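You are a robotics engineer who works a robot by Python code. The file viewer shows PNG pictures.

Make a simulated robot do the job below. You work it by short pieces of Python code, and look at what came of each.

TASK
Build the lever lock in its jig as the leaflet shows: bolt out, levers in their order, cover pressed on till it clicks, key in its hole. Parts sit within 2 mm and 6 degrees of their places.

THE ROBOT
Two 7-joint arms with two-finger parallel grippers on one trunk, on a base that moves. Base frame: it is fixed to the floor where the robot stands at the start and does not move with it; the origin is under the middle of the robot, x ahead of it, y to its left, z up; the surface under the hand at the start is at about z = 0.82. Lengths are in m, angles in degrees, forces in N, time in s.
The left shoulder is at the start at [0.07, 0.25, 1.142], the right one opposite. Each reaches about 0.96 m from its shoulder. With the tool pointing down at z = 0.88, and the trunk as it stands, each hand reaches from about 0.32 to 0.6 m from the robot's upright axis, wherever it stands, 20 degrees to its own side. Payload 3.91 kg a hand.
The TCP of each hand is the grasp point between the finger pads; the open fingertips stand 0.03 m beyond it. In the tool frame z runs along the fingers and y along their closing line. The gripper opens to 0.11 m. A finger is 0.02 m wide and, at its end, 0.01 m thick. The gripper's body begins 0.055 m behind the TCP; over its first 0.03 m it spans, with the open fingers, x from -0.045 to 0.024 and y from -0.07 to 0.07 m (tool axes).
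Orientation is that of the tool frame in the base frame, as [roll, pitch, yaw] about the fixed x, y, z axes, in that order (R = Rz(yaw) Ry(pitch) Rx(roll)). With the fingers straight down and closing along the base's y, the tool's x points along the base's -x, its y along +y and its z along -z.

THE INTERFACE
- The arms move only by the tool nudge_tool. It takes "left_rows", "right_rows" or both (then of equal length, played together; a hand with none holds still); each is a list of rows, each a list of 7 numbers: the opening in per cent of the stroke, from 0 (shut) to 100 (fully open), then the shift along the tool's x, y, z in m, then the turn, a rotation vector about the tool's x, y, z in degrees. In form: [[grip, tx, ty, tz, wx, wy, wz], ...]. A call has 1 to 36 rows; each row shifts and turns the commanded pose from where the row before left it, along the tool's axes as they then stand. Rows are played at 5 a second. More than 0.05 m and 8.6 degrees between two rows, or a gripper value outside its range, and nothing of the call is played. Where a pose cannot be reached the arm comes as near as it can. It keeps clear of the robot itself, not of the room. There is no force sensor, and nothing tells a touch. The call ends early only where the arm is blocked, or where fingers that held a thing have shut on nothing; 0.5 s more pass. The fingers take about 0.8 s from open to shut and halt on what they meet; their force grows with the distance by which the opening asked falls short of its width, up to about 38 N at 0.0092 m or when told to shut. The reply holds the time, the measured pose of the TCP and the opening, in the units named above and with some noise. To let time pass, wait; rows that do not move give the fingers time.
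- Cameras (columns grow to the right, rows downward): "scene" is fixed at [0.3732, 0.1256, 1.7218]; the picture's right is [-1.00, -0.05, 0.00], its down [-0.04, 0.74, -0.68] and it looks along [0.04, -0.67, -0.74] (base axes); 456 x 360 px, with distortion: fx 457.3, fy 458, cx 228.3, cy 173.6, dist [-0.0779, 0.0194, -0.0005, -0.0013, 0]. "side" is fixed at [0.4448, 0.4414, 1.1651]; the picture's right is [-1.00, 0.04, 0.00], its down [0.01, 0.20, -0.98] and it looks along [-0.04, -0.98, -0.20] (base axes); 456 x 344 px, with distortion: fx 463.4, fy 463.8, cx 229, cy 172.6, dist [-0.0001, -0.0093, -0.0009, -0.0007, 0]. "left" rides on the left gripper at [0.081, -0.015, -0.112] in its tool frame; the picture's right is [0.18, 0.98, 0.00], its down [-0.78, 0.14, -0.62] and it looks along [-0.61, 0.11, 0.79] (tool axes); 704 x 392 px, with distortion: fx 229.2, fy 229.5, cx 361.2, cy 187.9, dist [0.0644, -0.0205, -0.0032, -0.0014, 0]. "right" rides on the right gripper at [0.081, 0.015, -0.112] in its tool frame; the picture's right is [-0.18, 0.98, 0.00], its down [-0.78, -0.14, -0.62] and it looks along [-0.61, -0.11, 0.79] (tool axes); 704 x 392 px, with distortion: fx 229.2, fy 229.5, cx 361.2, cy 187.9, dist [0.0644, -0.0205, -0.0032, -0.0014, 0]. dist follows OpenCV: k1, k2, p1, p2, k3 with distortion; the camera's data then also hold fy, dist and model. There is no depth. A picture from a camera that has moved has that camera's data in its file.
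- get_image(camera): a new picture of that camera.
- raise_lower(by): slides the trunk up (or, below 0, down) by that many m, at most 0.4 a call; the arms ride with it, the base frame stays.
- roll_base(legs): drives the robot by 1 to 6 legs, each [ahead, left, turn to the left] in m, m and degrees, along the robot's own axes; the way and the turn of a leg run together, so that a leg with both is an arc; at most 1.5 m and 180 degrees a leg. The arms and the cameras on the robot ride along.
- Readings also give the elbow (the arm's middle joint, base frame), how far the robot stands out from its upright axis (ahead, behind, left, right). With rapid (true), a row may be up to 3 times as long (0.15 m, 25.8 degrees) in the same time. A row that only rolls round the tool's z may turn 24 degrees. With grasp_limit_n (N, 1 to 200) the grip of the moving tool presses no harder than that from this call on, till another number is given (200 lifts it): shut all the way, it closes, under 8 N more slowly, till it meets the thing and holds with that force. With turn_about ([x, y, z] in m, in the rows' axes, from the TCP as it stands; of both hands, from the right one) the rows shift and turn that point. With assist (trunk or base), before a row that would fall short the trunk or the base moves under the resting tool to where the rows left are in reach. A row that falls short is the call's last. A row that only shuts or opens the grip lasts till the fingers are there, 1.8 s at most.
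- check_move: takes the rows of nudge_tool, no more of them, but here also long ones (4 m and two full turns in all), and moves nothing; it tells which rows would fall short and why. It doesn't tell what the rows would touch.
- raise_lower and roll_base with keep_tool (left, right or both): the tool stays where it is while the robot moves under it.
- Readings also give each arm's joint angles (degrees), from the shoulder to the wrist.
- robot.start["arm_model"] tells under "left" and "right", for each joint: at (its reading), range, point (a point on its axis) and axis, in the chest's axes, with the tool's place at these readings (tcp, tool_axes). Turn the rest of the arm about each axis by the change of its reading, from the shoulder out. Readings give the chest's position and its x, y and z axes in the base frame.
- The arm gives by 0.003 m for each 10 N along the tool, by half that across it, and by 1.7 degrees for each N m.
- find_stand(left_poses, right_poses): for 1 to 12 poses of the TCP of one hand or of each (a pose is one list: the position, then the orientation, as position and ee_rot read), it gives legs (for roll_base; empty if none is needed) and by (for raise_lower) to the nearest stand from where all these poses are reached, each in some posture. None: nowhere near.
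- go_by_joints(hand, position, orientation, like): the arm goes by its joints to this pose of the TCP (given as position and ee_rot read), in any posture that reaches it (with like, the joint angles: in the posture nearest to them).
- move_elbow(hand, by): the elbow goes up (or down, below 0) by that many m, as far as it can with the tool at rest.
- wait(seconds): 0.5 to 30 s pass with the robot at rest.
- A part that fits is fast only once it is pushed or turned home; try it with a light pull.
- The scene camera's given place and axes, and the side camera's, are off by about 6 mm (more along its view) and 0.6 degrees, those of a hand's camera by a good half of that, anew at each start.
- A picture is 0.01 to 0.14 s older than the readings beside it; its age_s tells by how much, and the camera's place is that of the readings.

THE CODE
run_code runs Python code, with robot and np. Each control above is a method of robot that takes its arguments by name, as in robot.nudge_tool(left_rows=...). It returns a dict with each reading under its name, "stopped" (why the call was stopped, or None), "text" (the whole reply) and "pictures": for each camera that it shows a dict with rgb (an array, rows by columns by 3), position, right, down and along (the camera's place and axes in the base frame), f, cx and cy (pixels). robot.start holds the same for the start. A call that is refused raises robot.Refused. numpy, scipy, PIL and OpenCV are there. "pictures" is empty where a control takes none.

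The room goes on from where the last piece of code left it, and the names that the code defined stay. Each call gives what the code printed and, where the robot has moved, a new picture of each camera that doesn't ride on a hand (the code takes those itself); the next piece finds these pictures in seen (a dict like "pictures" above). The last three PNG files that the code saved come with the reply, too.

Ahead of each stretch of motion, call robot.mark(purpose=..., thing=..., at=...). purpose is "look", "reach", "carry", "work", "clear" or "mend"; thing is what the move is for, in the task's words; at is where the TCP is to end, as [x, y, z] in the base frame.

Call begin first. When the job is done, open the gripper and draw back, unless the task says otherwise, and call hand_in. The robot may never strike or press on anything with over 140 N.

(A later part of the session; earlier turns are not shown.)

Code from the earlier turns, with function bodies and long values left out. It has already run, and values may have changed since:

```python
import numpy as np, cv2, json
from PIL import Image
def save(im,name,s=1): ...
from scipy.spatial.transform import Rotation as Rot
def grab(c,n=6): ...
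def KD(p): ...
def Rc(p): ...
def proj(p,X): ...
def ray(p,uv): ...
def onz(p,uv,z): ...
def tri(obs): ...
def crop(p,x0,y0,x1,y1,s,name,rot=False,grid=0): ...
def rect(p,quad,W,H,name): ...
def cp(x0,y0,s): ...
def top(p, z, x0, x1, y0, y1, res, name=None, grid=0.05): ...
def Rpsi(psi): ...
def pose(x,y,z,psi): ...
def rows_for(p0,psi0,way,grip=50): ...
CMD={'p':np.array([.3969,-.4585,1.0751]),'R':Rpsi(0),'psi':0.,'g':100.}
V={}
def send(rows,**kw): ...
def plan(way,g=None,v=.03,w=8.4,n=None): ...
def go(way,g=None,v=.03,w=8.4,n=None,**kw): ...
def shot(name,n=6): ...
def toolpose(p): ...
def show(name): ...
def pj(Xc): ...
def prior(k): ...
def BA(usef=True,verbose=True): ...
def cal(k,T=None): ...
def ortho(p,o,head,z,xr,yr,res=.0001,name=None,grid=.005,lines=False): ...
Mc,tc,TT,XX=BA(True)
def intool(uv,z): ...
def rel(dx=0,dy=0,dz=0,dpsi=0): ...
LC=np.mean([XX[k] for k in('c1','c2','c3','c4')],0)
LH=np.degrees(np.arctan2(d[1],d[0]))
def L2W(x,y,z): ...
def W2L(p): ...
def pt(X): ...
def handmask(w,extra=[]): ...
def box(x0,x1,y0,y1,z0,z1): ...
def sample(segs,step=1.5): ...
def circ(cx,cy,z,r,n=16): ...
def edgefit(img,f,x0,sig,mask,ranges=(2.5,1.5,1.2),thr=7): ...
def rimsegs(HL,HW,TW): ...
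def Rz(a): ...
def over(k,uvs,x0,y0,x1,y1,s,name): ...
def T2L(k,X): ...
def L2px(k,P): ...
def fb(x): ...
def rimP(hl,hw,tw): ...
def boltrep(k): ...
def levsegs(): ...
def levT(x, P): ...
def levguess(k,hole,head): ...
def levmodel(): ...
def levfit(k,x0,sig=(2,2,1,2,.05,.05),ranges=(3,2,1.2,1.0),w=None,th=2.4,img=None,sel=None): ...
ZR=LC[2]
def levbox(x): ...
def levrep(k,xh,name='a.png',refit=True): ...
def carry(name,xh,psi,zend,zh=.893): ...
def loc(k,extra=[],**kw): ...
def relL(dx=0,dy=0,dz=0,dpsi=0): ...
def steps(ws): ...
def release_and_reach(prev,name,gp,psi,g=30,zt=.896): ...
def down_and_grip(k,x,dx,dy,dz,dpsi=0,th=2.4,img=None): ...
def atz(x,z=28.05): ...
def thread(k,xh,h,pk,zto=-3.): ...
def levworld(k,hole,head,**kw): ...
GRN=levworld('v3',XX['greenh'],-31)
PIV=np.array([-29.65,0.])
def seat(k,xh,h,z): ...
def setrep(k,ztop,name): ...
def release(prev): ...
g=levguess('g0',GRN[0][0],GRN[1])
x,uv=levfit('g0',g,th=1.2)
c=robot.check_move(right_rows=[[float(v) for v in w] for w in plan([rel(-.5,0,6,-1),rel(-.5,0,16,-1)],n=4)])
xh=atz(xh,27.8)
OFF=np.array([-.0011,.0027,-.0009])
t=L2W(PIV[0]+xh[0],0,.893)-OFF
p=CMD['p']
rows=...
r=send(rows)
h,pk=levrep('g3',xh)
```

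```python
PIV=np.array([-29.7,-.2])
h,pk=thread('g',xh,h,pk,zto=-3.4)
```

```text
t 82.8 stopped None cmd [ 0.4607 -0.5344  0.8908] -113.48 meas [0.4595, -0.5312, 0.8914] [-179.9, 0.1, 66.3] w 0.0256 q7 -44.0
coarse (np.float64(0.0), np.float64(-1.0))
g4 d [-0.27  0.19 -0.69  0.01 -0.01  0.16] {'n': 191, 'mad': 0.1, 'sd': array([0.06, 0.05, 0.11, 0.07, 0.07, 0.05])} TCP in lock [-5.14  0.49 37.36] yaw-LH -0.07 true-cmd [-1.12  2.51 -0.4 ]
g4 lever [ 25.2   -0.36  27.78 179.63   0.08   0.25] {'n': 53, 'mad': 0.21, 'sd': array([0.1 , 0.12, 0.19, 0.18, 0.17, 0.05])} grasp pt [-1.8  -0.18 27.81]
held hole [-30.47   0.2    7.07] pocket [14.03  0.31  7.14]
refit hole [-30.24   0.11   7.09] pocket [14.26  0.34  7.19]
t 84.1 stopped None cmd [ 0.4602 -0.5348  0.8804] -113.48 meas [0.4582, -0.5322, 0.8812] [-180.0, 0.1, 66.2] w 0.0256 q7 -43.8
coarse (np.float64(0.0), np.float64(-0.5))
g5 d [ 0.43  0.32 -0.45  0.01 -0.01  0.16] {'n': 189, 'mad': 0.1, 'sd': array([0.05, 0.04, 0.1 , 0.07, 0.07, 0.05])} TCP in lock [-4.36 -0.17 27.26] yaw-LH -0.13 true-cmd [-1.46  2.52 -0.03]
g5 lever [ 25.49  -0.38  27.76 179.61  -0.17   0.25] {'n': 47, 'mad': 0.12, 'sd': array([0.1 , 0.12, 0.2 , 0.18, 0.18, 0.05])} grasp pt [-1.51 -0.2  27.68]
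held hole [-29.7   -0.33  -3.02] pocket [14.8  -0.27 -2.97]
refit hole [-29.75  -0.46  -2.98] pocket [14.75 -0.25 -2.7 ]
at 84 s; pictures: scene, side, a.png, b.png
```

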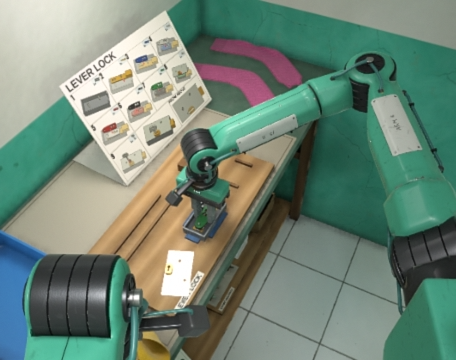

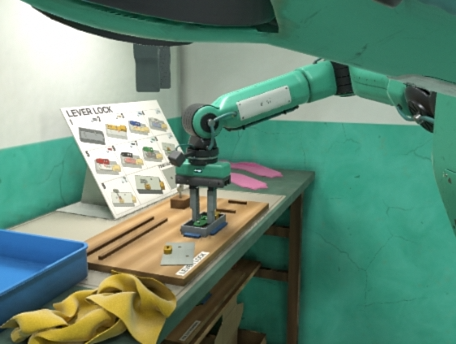

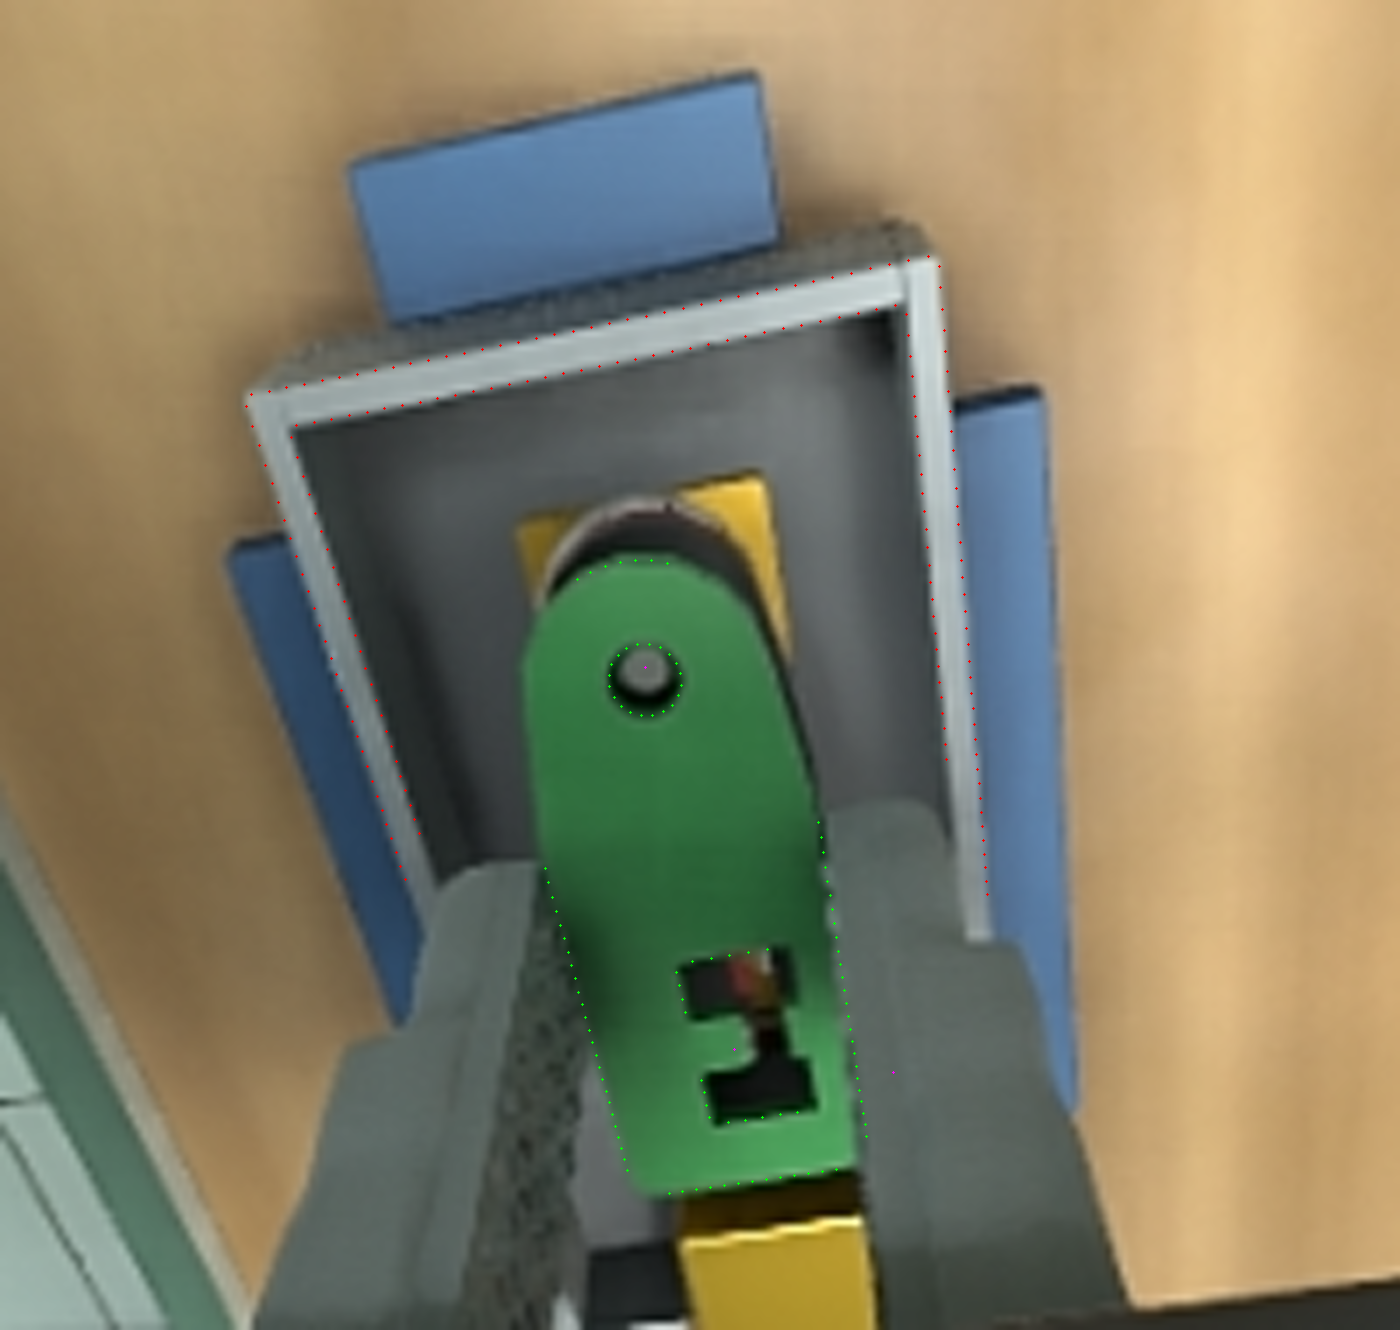

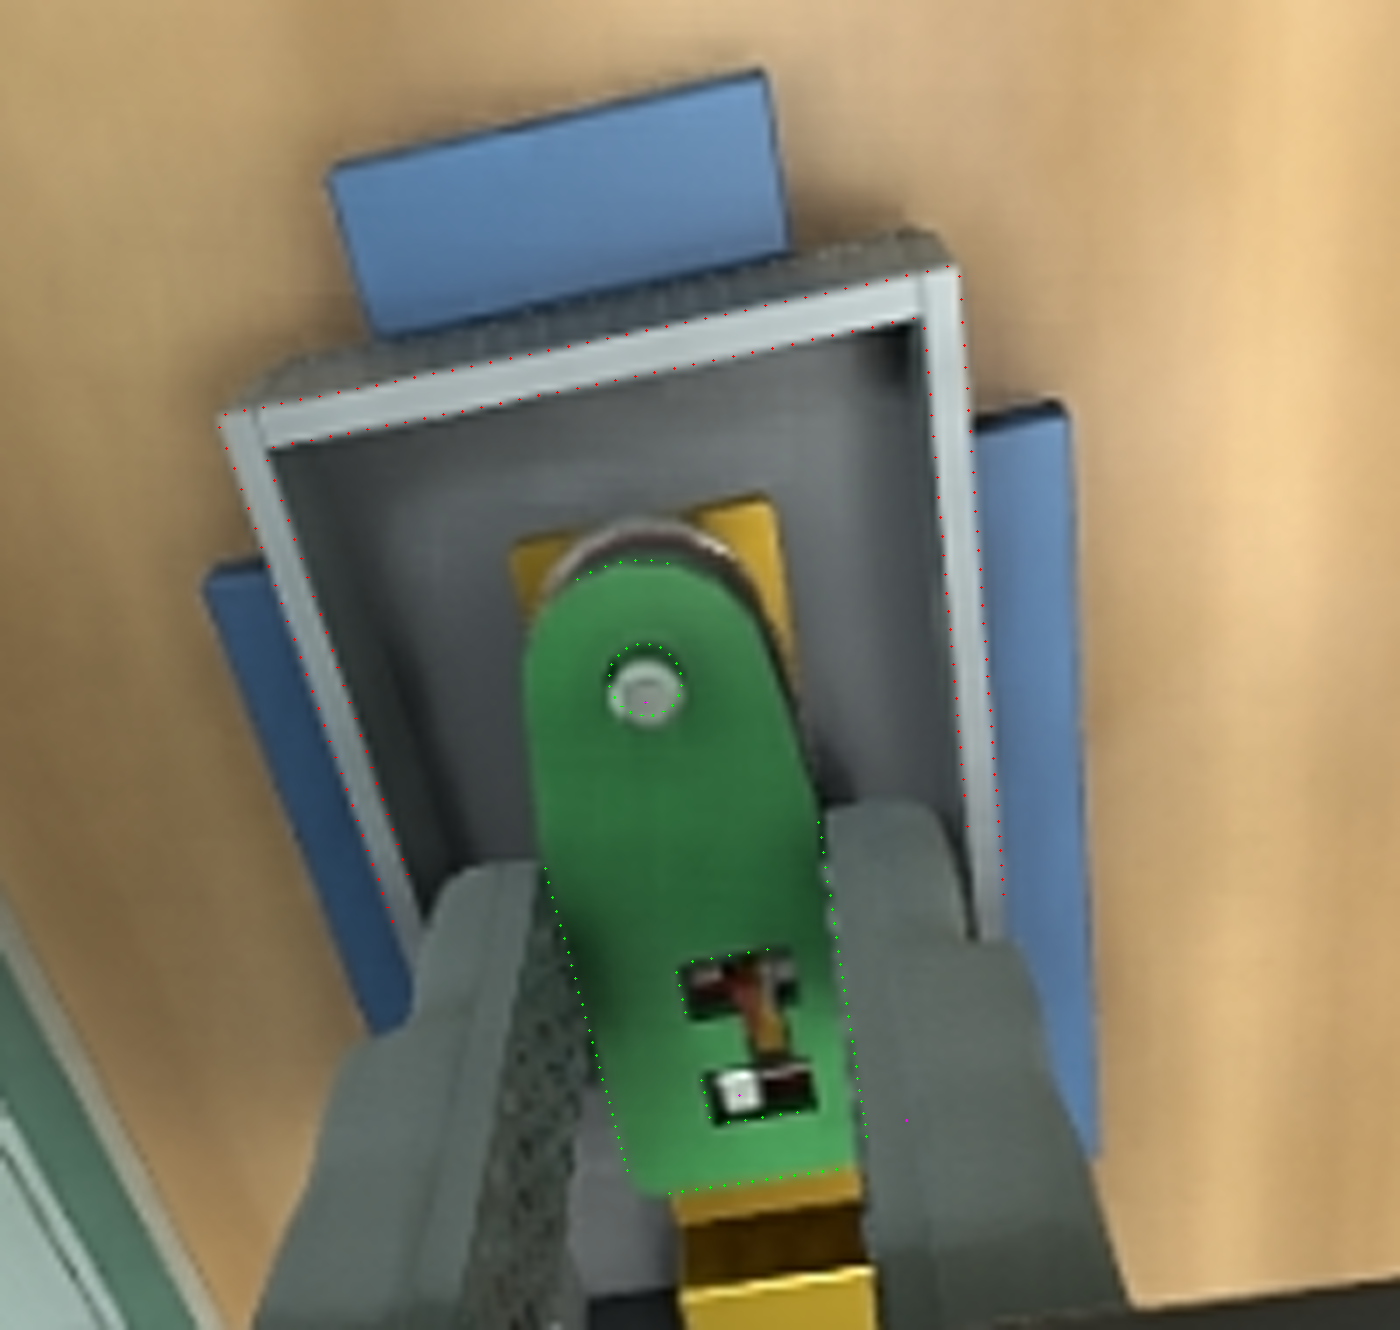

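```python
pk0=cal('k0');H1=onz(pk0,(258,135.6),.836)[0];H2=onz(pk0,(183.8,70),.836)[0]
CH=np.degrees(np.arctan2(*(H2-H1)[1::-1]))-np.degrees(np.arctan2(17.1,47.9));print(H1,H2,np.linalg.norm(H2-H1),CH)
CC=H1+Rz(CH)@[.0298,0,0]
ims=[ortho(cal(k),CC,CH,.836,(-.062,.062),(-.036,.034),res=.00018) for k in('k0','v1')]+[ortho(cal(k),CC,CH,.846,(-.062,.062),(-.036,.034),res=.00018) for k in('k0','v1')]
Image.fromarray(np.vstack([np.hstack(ims[:2]),np.hstack(ims[2:])])).save('a.png')
crop(V['k0'],160,40,330,190,8,'b.png',grid=10)
```

```text
[ 0.50367657 -0.41717491  0.836     ] [ 0.4873757  -0.36945411  0.836     ] 0.05042810628488665 89.21332685795747
at 84 s; pictures: a.png, b.png
```

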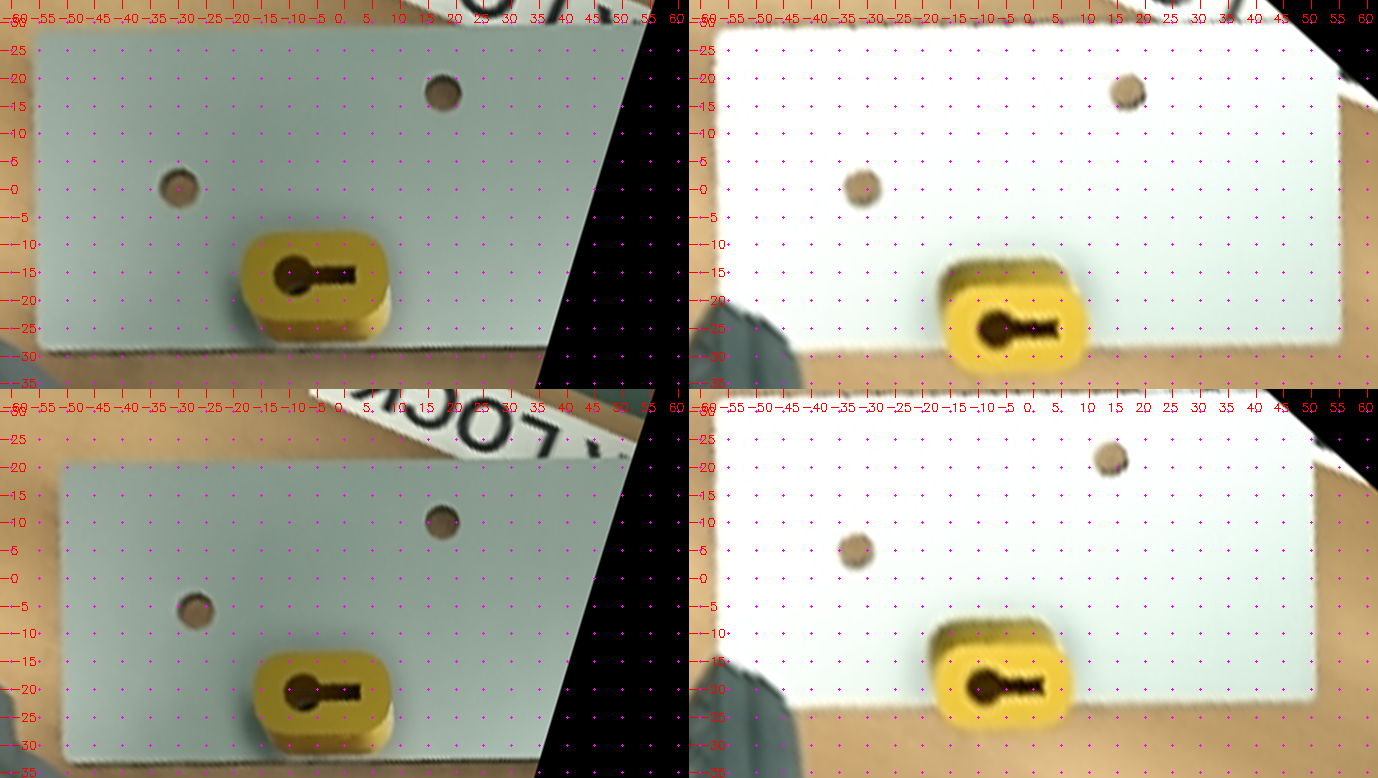

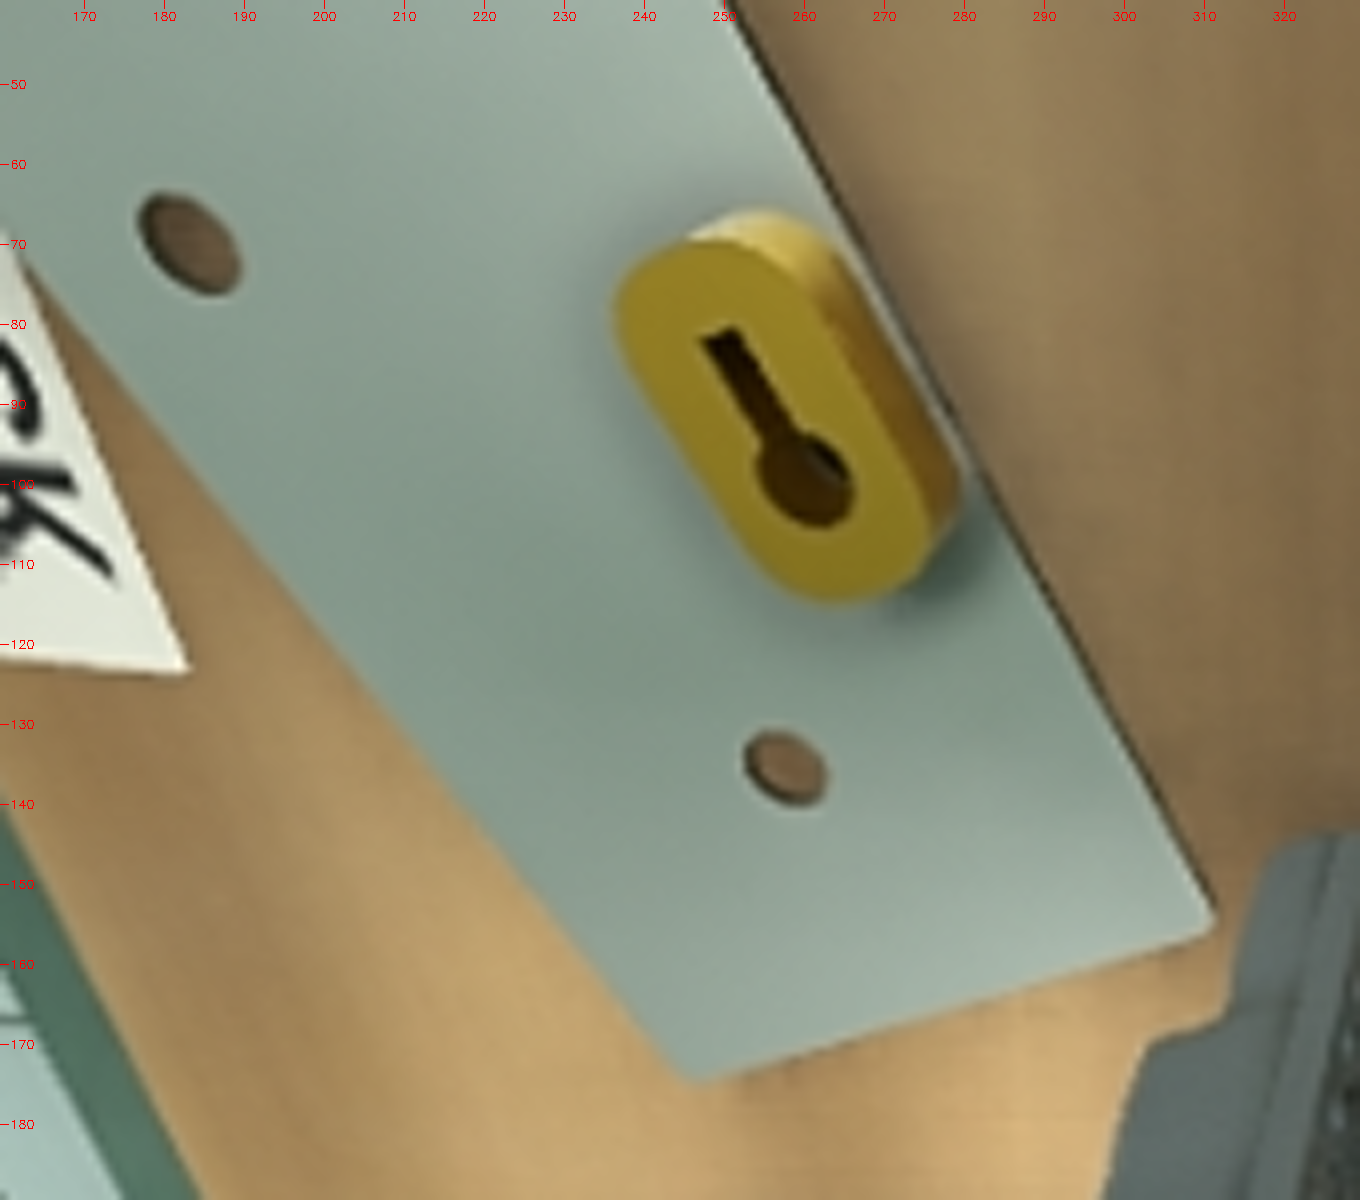

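```python
release('green lever');setrep('gre_set',-1,'b.png')
OFF=np.array([-.0015,.0028,-.0003])
G=CC+Rz(CH)@[-.0044,-.020,0]
robot.mark(purpose='reach',thing='cover',at=[round(G[0],4),round(G[1],4),.866])
t=np.array([G[0],G[1],.884])-OFF;p=CMD['p'];q=p+(t-p)*.4
r=go([(q[0],q[1],.905,-175),(t[0]-.002,t[1]-.004,.893,-262),(*t,-270.7)],g=24);shot('c0')
def covmodel():
    S=[(((-53,-28.85,0),(53,-28.85,0)),(0,-1)),(((-53,28.85,0),(53,28.85,0)),(0,1)),(((55.85,-26,0),(55.85,26,0)),(1,0)),(((-55.85,-26,0),(-55.85,26,0)),(-1,0))]
    P=[];D=[];N=[]
    for s,n in S:
        p,d=sample([s]);P+=list(p);D+=list(d);N+=[[*n,0]]*len(p)
    for c_ in[(-29.85,0),(17.95,16.95)]:
        p,d=circ(*c_,0,3.25,24);P+=list(p);D+=list(d);N+=list(-(p-[*c_,0])/3.25)
    return np.array(P),np.array(D),np.array(N,float)
PC,DC,NC=covmodel()
def covfit(k,x0,sig=(2,2,1,2,.1,.1),ranges=(3,2,1.2,1.0),th=0):
    A=levT(x0,PC);vis=((levT(x0,PC+NC)-A)*(tc-A)).sum(1)>0;P=PC.copy();P[vis,2]=-th
    x,info,uv=edgefit(V[k]['rgb'],lambda x:(levT(x,P),levT(x,P+.1*DC)),x0,np.array(sig),handmask(V[k]['log']['right_width'],[levT(x0,box(-17,9,-28,-12,0,9)*1e3)]),ranges)
    print(k,'cover',x.round(2),info,'boss',(levT(x,[-4,-20,0])[0]*1e3).round(2));return x,uv
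g=levguess('c0',CC,CH);print(g.round(2));x,uv=covfit('c0',g)
over('c0',[uv,pt(levT(x,circ(-7.8,-20,9,3.4)[0]))],270,20,490,210,6,'a.png')
```

```text
t 85.3 stopped None cmd [ 0.4602 -0.5348  0.896 ] -113.48 meas [0.4583, -0.5324, 0.8964] [-180.0, 0.0, 66.2] w 0.0294 q7 -44.2
coarse (np.float64(0.0), np.float64(-1.0))
gre_set d [ 0.39  0.35  0.23  0.01 -0.01  0.08] {'n': 209, 'mad': 0.1, 'sd': array([0.06, 0.05, 0.09, 0.06, 0.07, 0.05])} TCP in lock [-3.7   0.63 42.91] yaw-LH -0.17 true-cmd [-0.99  1.59 -0.02]
gre_set lever [ 28.13  -0.07  37.9  180.09   2.75   0.02] {'n': 75, 'mad': 0.17, 'sd': array([0.25, 0.13, 0.79, 0.2 , 0.5 , 0.05])} grasp pt [ 1.16 -0.11 39.2 ]
set [-31.79   0.62   4.98] [12.66  0.42  2.89]
t 89.7 stopped None cmd [ 0.5255 -0.3949  0.8843] -270.7 meas [0.5235, -0.3918, 0.8843] [179.9, 0.0, -90.9] w 0.0265 q7 129.8
[ -4.15  20.23  48.42 179.86   0.07  -0.09]
c0 cover [ -4.13  20.17  47.23 179.33   0.16  -0.04] {'n': 186, 'mad': 0.2, 'sd': array([0.04, 0.03, 0.12, 0.04, 0.11, 0.11])} boss [-0.36  0.13 47.21]
at 90 s; pictures: scene, side, b.png, a.png
```

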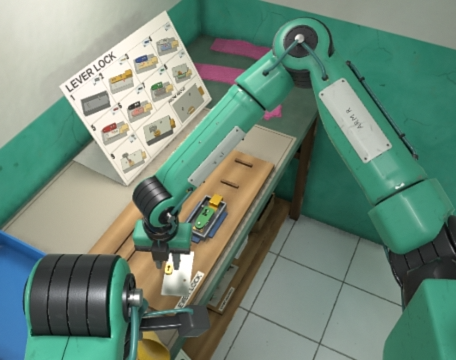

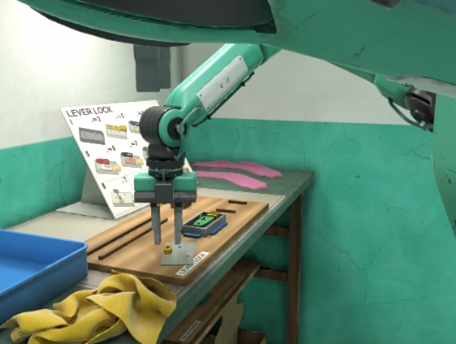

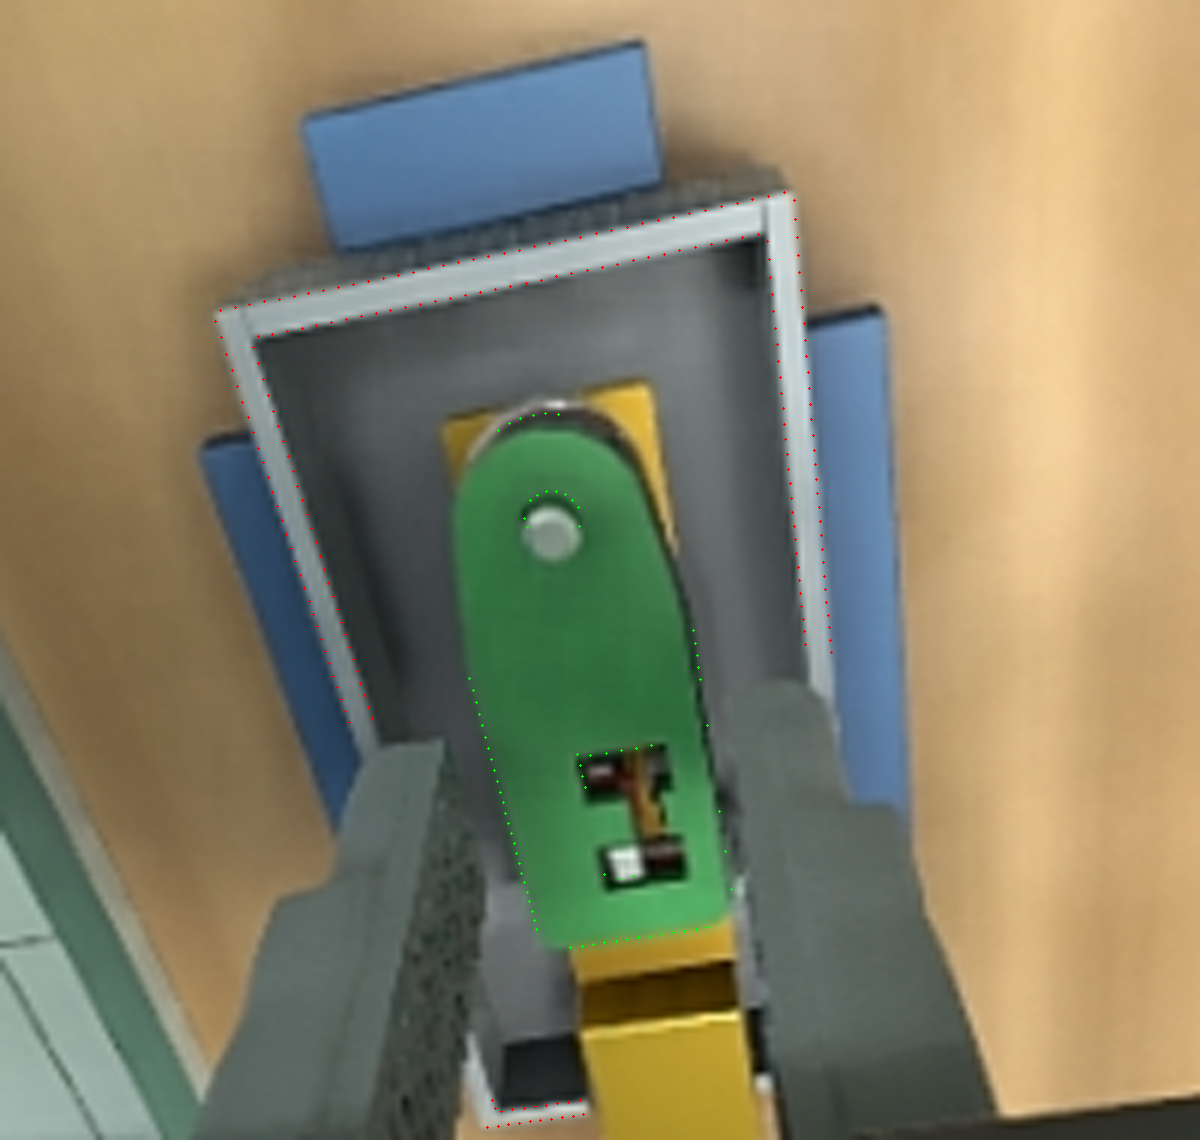

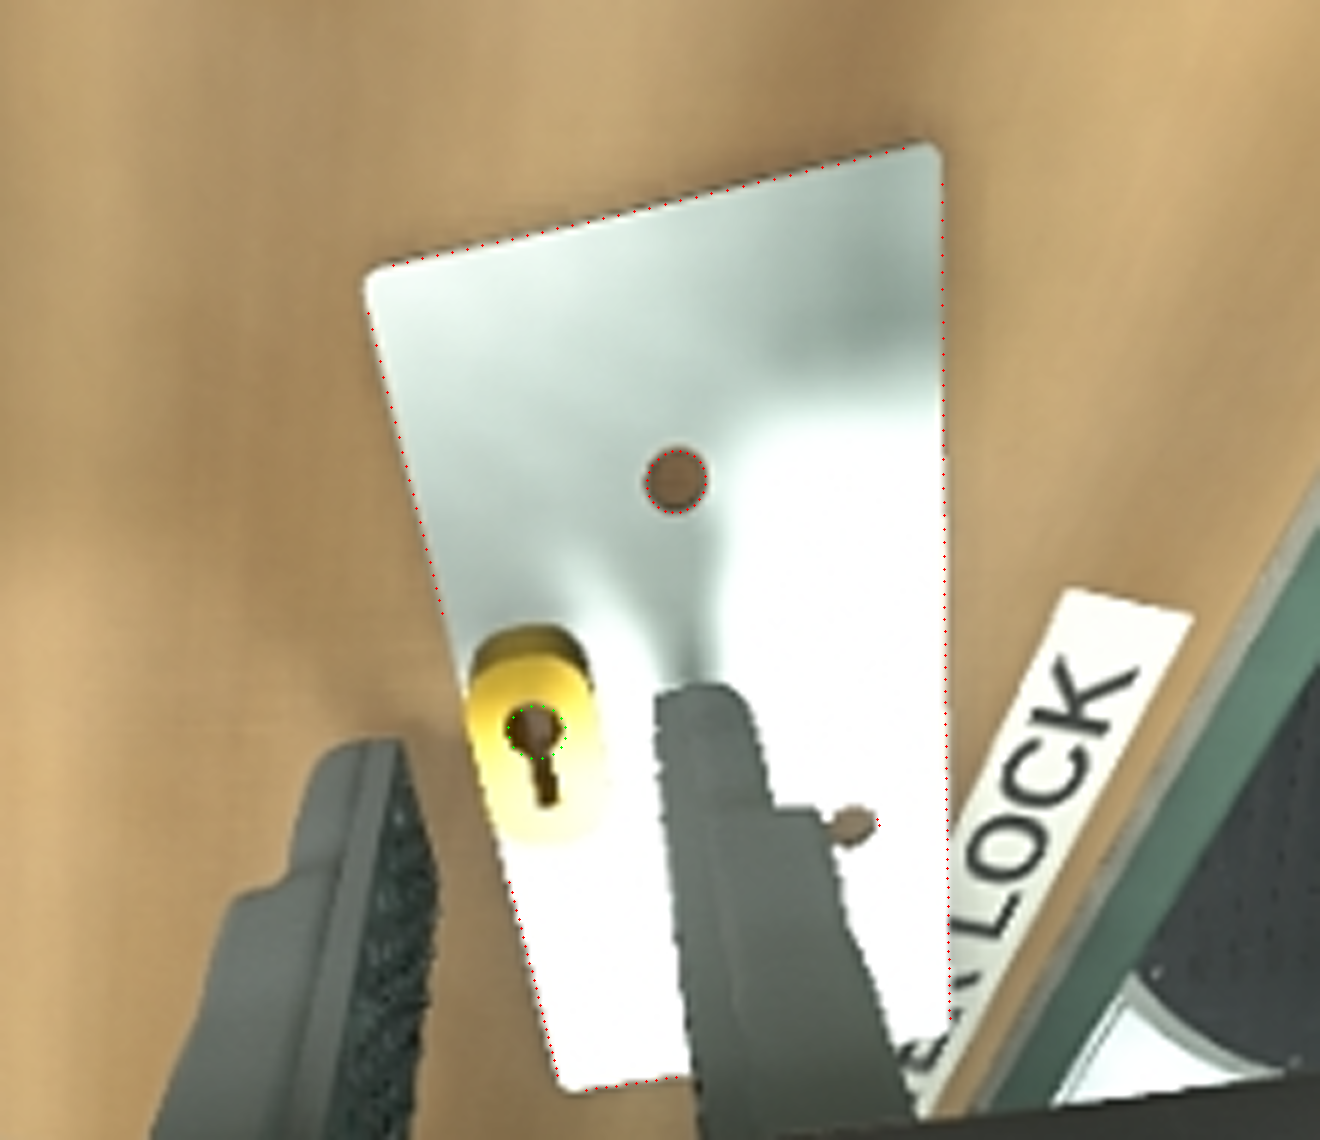

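```python
I=V['gre_set']['rgb'].astype('f4');gi=np.clip(I[...,1]-I[...,0],0,60)*2
g=levguess('gre_set',L2W(-29.8,0,ZR-.001),LH);xx,uv2=levfit('gre_set',g,sig=(1,1,1,2,.5,.05),ranges=(1.5,1,1),img=gi,th=0)
hh=[T2L('gre_set',levT(xx,q)[0]*1e3).round(2) for q in([0,0,0],[44.5,0,0])];print(hh)
if hh[0][2]<.8:
    rows=plan([rel(-.2,0,7,.6),rel(-.2,0,17.2,.6)],n=4)+[[0,0,0,0,0,0,0]]
    r=send(rows,grasp_limit_n=200);shot('c1')
    xc,uv=covfit('c1',[-4,20.2,30.3,180,0,0]);over('c1',[uv,pt(levT(xc,circ(-7.8,-20,9,3.4)[0]))],270,20,490,210,6,'a.png')
```

```text
gre_set lever [ 26.4   -0.89  41.89 179.56   1.52   0.02] {'n': 103, 'mad': 0.16, 'sd': array([0.19, 0.09, 0.6 , 0.13, 0.4 , 0.05])} grasp pt [-0.59 -0.68 42.6 ]
[array([-30.06,  -0.2 ,   0.99]), array([14.43,  0.01, -0.14])]
at 90 s; pictures: none, as the robot has not moved
```

```python
ims=[ortho(cal(k),LC,LH,ZR-.0007,(-.046,.034),(-.02,.02),res=.00008) for k in('g5','gre_set')]
Image.fromarray(np.vstack(ims)).save('a.png')
for k in('g5','gre_set'):
    I=V[k]['rgb'].astype('f4');gi=(I[...,1]-I[...,0])*2
    g=levguess(k,L2W(-29.8,0,ZR-.001),LH);xx,uv2=levfit(k,g,sig=(1,1,1,2,.5,.05),ranges=(1.5,1,1),img=gi,th=0)
    print([T2L(k,levT(xx,q)[0]*1e3).round(2) for q in([0,0,0],[44.5,0,0])])
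crop(grab('side',10),170,195,240,245,16,'b.png')
```

```text
g5 lever [ 25.74  -0.15  26.98 179.6    0.36  -0.06] {'n': 57, 'mad': 0.11, 'sd': array([0.26, 0.12, 0.73, 0.15, 0.43, 0.05])} grasp pt [-1.26  0.04 27.15]
[array([-30.02,  -0.24,   0.2 ]), array([14.48, -0.03,  0.06])]
gre_set lever [ 26.16  -0.91  42.57 179.7    1.01   0.02] {'n': 106, 'mad': 0.1, 'sd': array([0.18, 0.08, 0.56, 0.12, 0.37, 0.05])} grasp pt [-0.84 -0.77 43.04]
[array([-29.81,  -0.23,   0.32]), array([14.68, -0.12, -0.42])]
at 90 s; pictures: a.png, b.png
```

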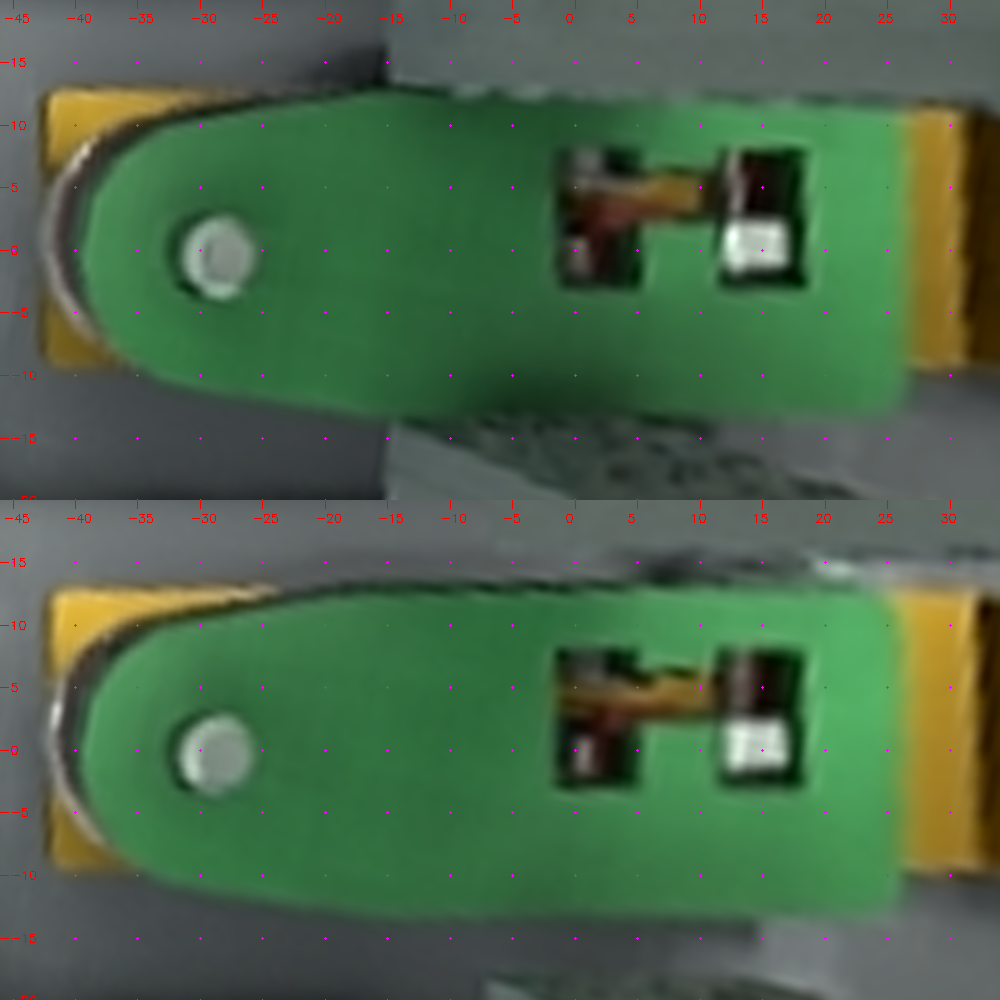

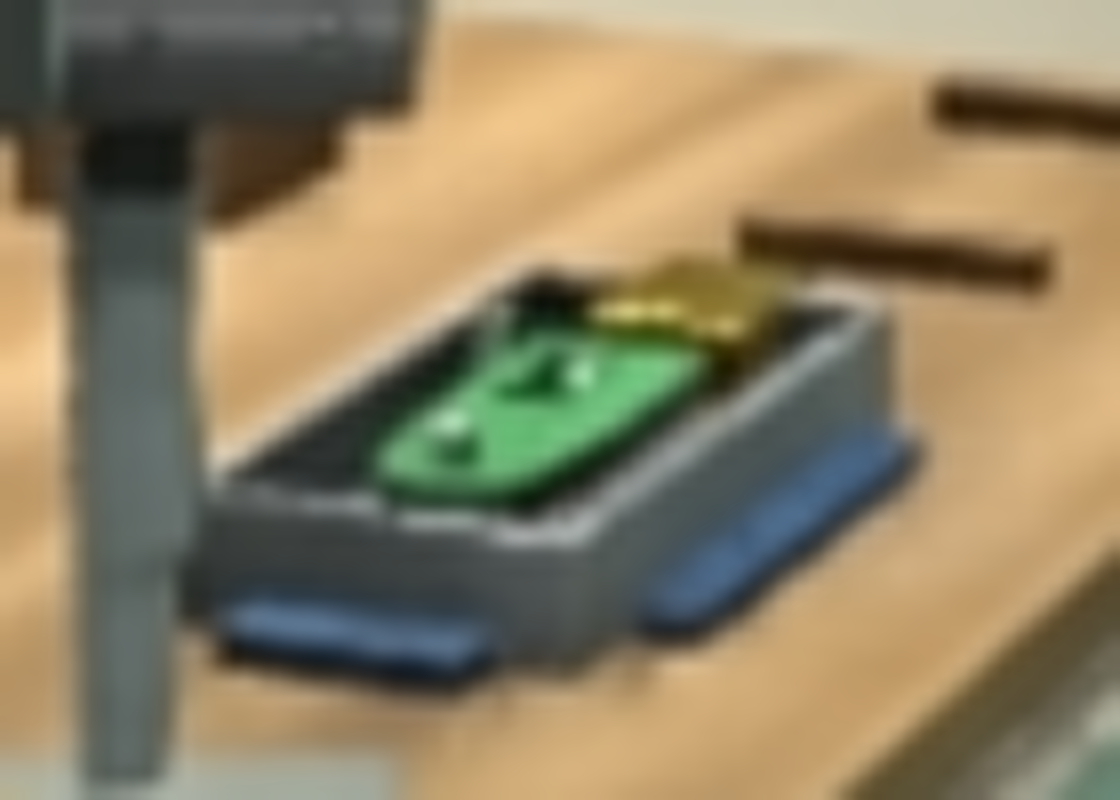

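```python
rows=plan([rel(-.2,0,7,.6),rel(-.2,0,17.2,.6)],n=4)+[[0,0,0,0,0,0,0]]
r=send(rows,grasp_limit_n=200);shot('c1')
xc,uv=covfit('c1',[-4,20.2,30.3,180,0,0],sig=(2,2,1,2,.5,.5));over('c1',[uv,pt(levT(xc,circ(-7.8,-20,9,3.4)[0]))],270,0,510,210,6,'a.png')
```

```text
t 91.3 stopped None cmd [ 0.5255 -0.3947  0.8671] -270.1 meas [0.5246, -0.3919, 0.8685] [179.9, 0.1, -90.2] w 0.0146 q7 129.4
c1 cover [ -4.84  20.34  31.58 179.89  -0.04   0.06] {'n': 182, 'mad': 0.13, 'sd': array([0.04, 0.04, 0.13, 0.04, 0.19, 0.35])} boss [-0.88  0.33 31.6 ]
at 91 s; pictures: scene, side, a.png
```

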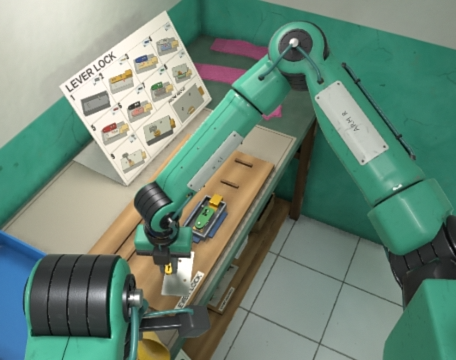

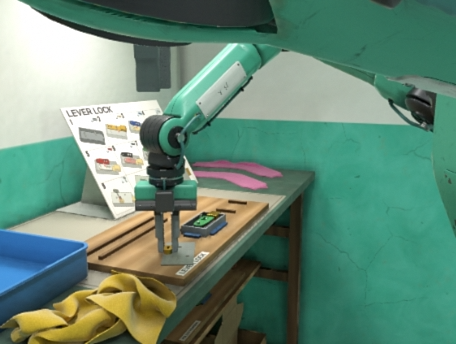

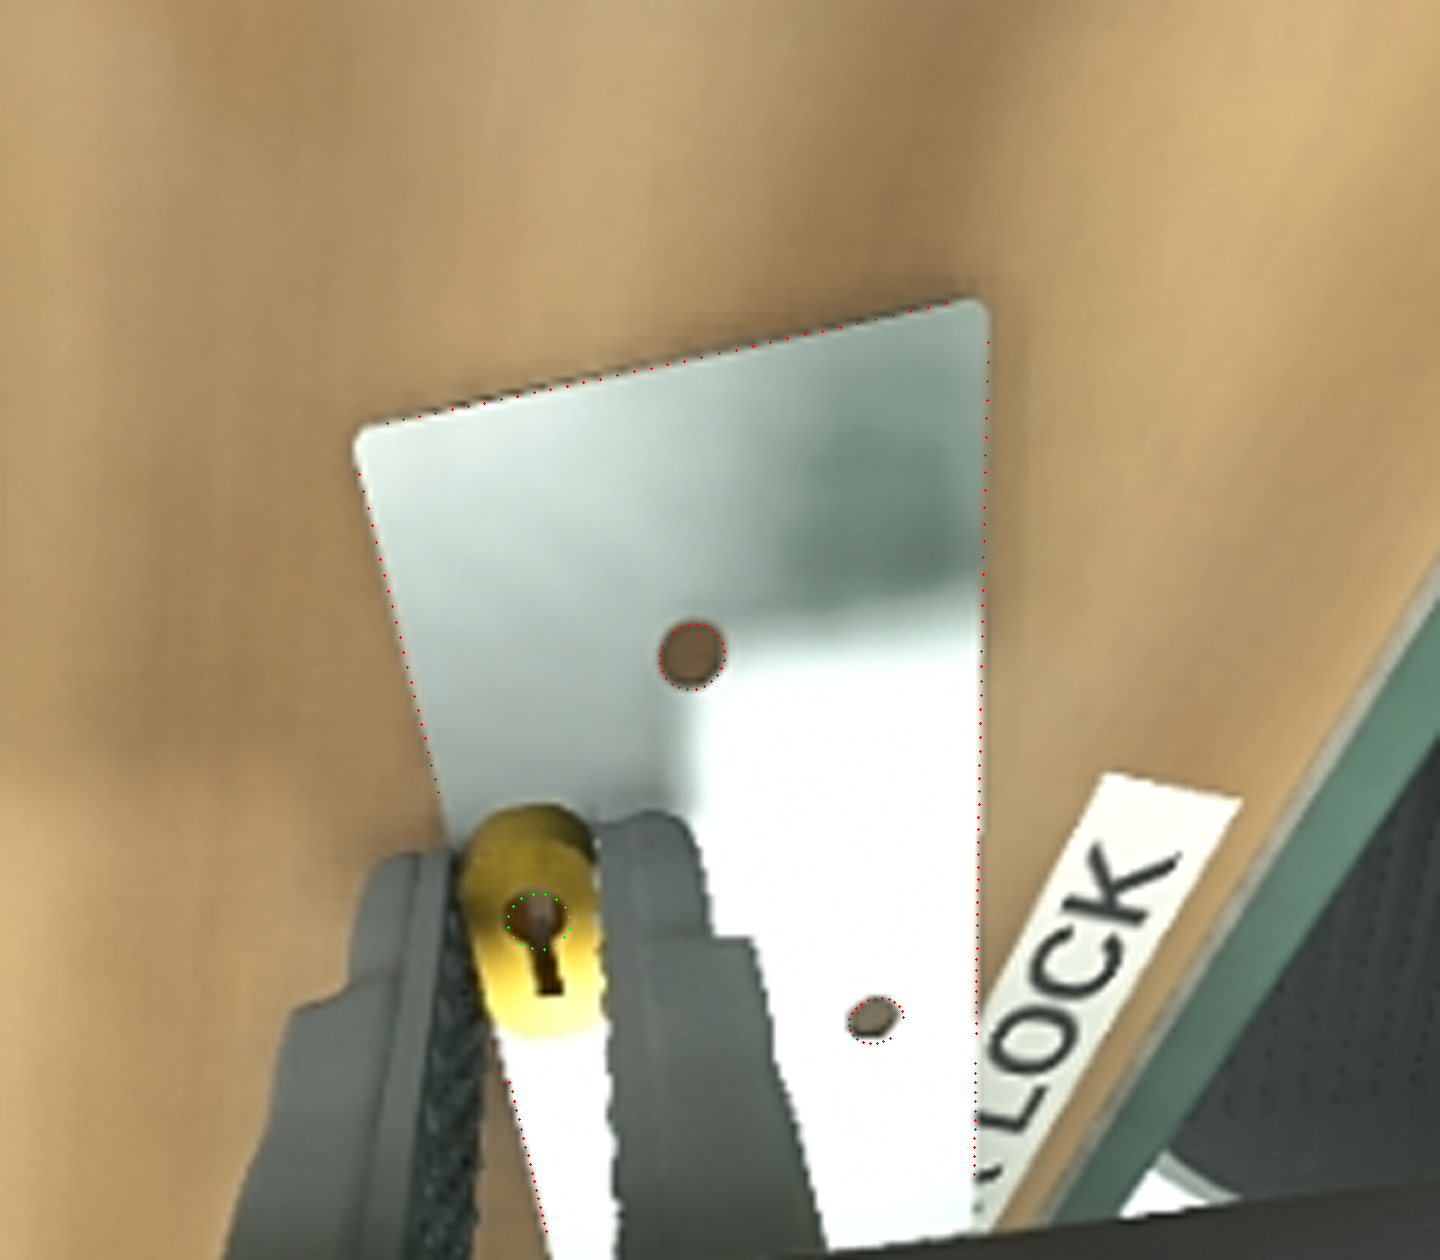

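```python
JP=np.array([-70.5,-17.5,17.5,-43.3,43.3,-39.,-39.]);JZ=-17.2
def jigP(q):
    S=[((q[0],-16,JZ),(q[0],16,JZ)),((-69,q[1],JZ),(-61,q[1],JZ)),((-69,q[2],JZ),(-61,q[2],JZ)),((-37,q[3],JZ),(37,q[3],JZ)),((-37,q[4],JZ),(37,q[4],JZ)),((q[5],-42,JZ-2),(q[5],-37,JZ-2)),((q[6],35,JZ-2),(q[6],42,JZ-2))]
    return sample(S,1.0)
res=[]
for k in['k3','k6','g3','g4','g5','gre_set']:
    t,R=TT[k]
    def f(x):
        P,D=jigP(x);W=LC+P@Rz(LH).T/1e3;return (W-t)@R,(W+D@Rz(LH).T/1e4-t)@R
    m=handmask(V[k]['log']['right_width'],[(LC+box(-56,56,-29,29,-19,0)@Rz(LH).T-t)@R])
    q,info,uv=edgefit(V[k]['rgb'],f,JP,np.ones(7)*3,m,(3,1.5,1));print(k,q.round(2),info['n'],info['mad']);res.append(q)
over(k,[uv],260,20,460,210,5,'b.png')
JP=np.mean(res[2:],0)
def locj(k,extra=[],x0=np.zeros(6)):
    t0,R_=prior(k);P,D=jigP(JP);W=LC+P@Rz(LH).T/1e3;W2=W+D@Rz(LH).T/1e4
    def T(x): return t0+x[:3]/1e3,Rot.from_rotvec(x[3:6],degrees=True).as_matrix()@R_
    def f(x): t,R=T(x); return (W-t)@R,(W2-t)@R
    m=handmask(V[k]['log']['right_width'],extra+[(LC+box(-56,56,-29,29,-19,0)@Rz(LH).T-t0)@R_])
    x,info,uv=edgefit(V[k]['rgb'],f,x0,np.array([1.5,1.5,1.5,.06,.06,.3]),m,(4,2.5,1.5,1,1))
    TT[k]=T(x);t,R=TT[k];ps=np.degrees(np.arctan2(-R[1,0],-R[0,0]))
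    print(k,'d',x.round(2),info,'TCP in lock',W2L(t).round(2),'yaw-LH',round((ps-LH+90)%180-90,2),'true-cmd',((t-V[k]['cmd']['p'])*1e3).round(2));return uv
def covrep(k,name='a.png'):
    uv=locj(k,[levT(xc,box(-56,56,-29,29,-2,0)*1e3)]);x,uv2=covfit(k,xc,sig=(.5,.5,.5,.5,.5,.5),ranges=(1.5,1,1))
    out=[]
    for nm,xx in(('held',xc),('refit',x)):
        o=[T2L(k,levT(xx,q)[0]*1e3)-[q[0],q[1],0] for q in([-29.85,0,0],[17.95,16.95,0],[-56,-29,0],[56,-29,0],[-56,29,0],[56,29,0])];out.append(o)
        print(nm,'pivot hole',o[0].round(2),'post hole',o[1].round(2),'corner tops',np.round([q[2] for q in o[2:]],2))
    over(k,[uv,pt(levT(xc,PC)),L2px(k,[[17.95,16.95,4.3],[-29.85,0,4.3]])],270,0,510,210,6,name);return out
OFF=np.array([-.0013,.0023,-.0009])
robot.mark(purpose='carry',thing='cover',at=L2W(xc[0],-xc[1],.8865).round(4).tolist())
t=L2W(xc[0],-xc[1],.898)-OFF;p=CMD['p'];q1=p+(t-p)*.1;q2=p+(t-p)*.95
r=go([(p[0],p[1],.885,-270.1),(q1[0],q1[1],.908,-250),(q2[0],q2[1],.909,-122),(*t,LH)],v=.02);shot('c2');o=covrep('c2')
```

```text
k3 [-70.48 -18.6   17.3  -41.14  42.32 -40.46 -39.35] 88 0.11
k6 [-70.36 -18.84  17.08 -41.26  42.13 -40.56 -39.2 ] 82 0.1
g3 [-70.46 -18.84  17.21 -41.2   42.39 -40.5  -39.25] 88 0.1
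g4 [-70.47 -18.83  16.9  -41.24  43.3  -40.49 -39.23] 81 0.1
g5 [-70.2  -18.52  17.19 -41.29  42.66 -40.51 -39.1 ] 87 0.1
gre_set [-70.6  -18.62  17.22 -41.13  43.08 -40.61 -39.32] 89 0.12
t 95.9 stopped None cmd [ 0.4417 -0.5261  0.8989] -113.48 meas [0.4395, -0.5231, 0.9009] [-179.8, 0.0, 66.4] w 0.0147 q7 -42.7
c2 d [-3.19  2.37  4.36 -0.01 -3.88  0.57] {'n': 147, 'mad': 0.18, 'sd': array([0.83, 0.09, 0.51, 0.06, 0.64, 0.08])} TCP in lock [ -6.02 -24.25  51.81] yaw-LH 0.56 true-cmd [-4.41  4.93  5.98]
c2 cover [ -4.51  20.34  31.6  179.93   0.63   0.32] {'n': 190, 'mad': 0.11, 'sd': array([0.04, 0.04, 0.11, 0.04, 0.16, 0.35])} boss [-0.54  0.33 31.67]
held pivot hole [-2.12 -2.39 22.07] post hole [-2.31 -1.86 21.96] corner tops [20.95 18.31 24.43 21.78]
refit pivot hole [-2.44 -2.39 22.41] post hole [-2.64 -1.87 21.82] corner tops [21.46 17.51 25.2  21.25]
at 96 s; pictures: scene, side, b.png, a.png
```

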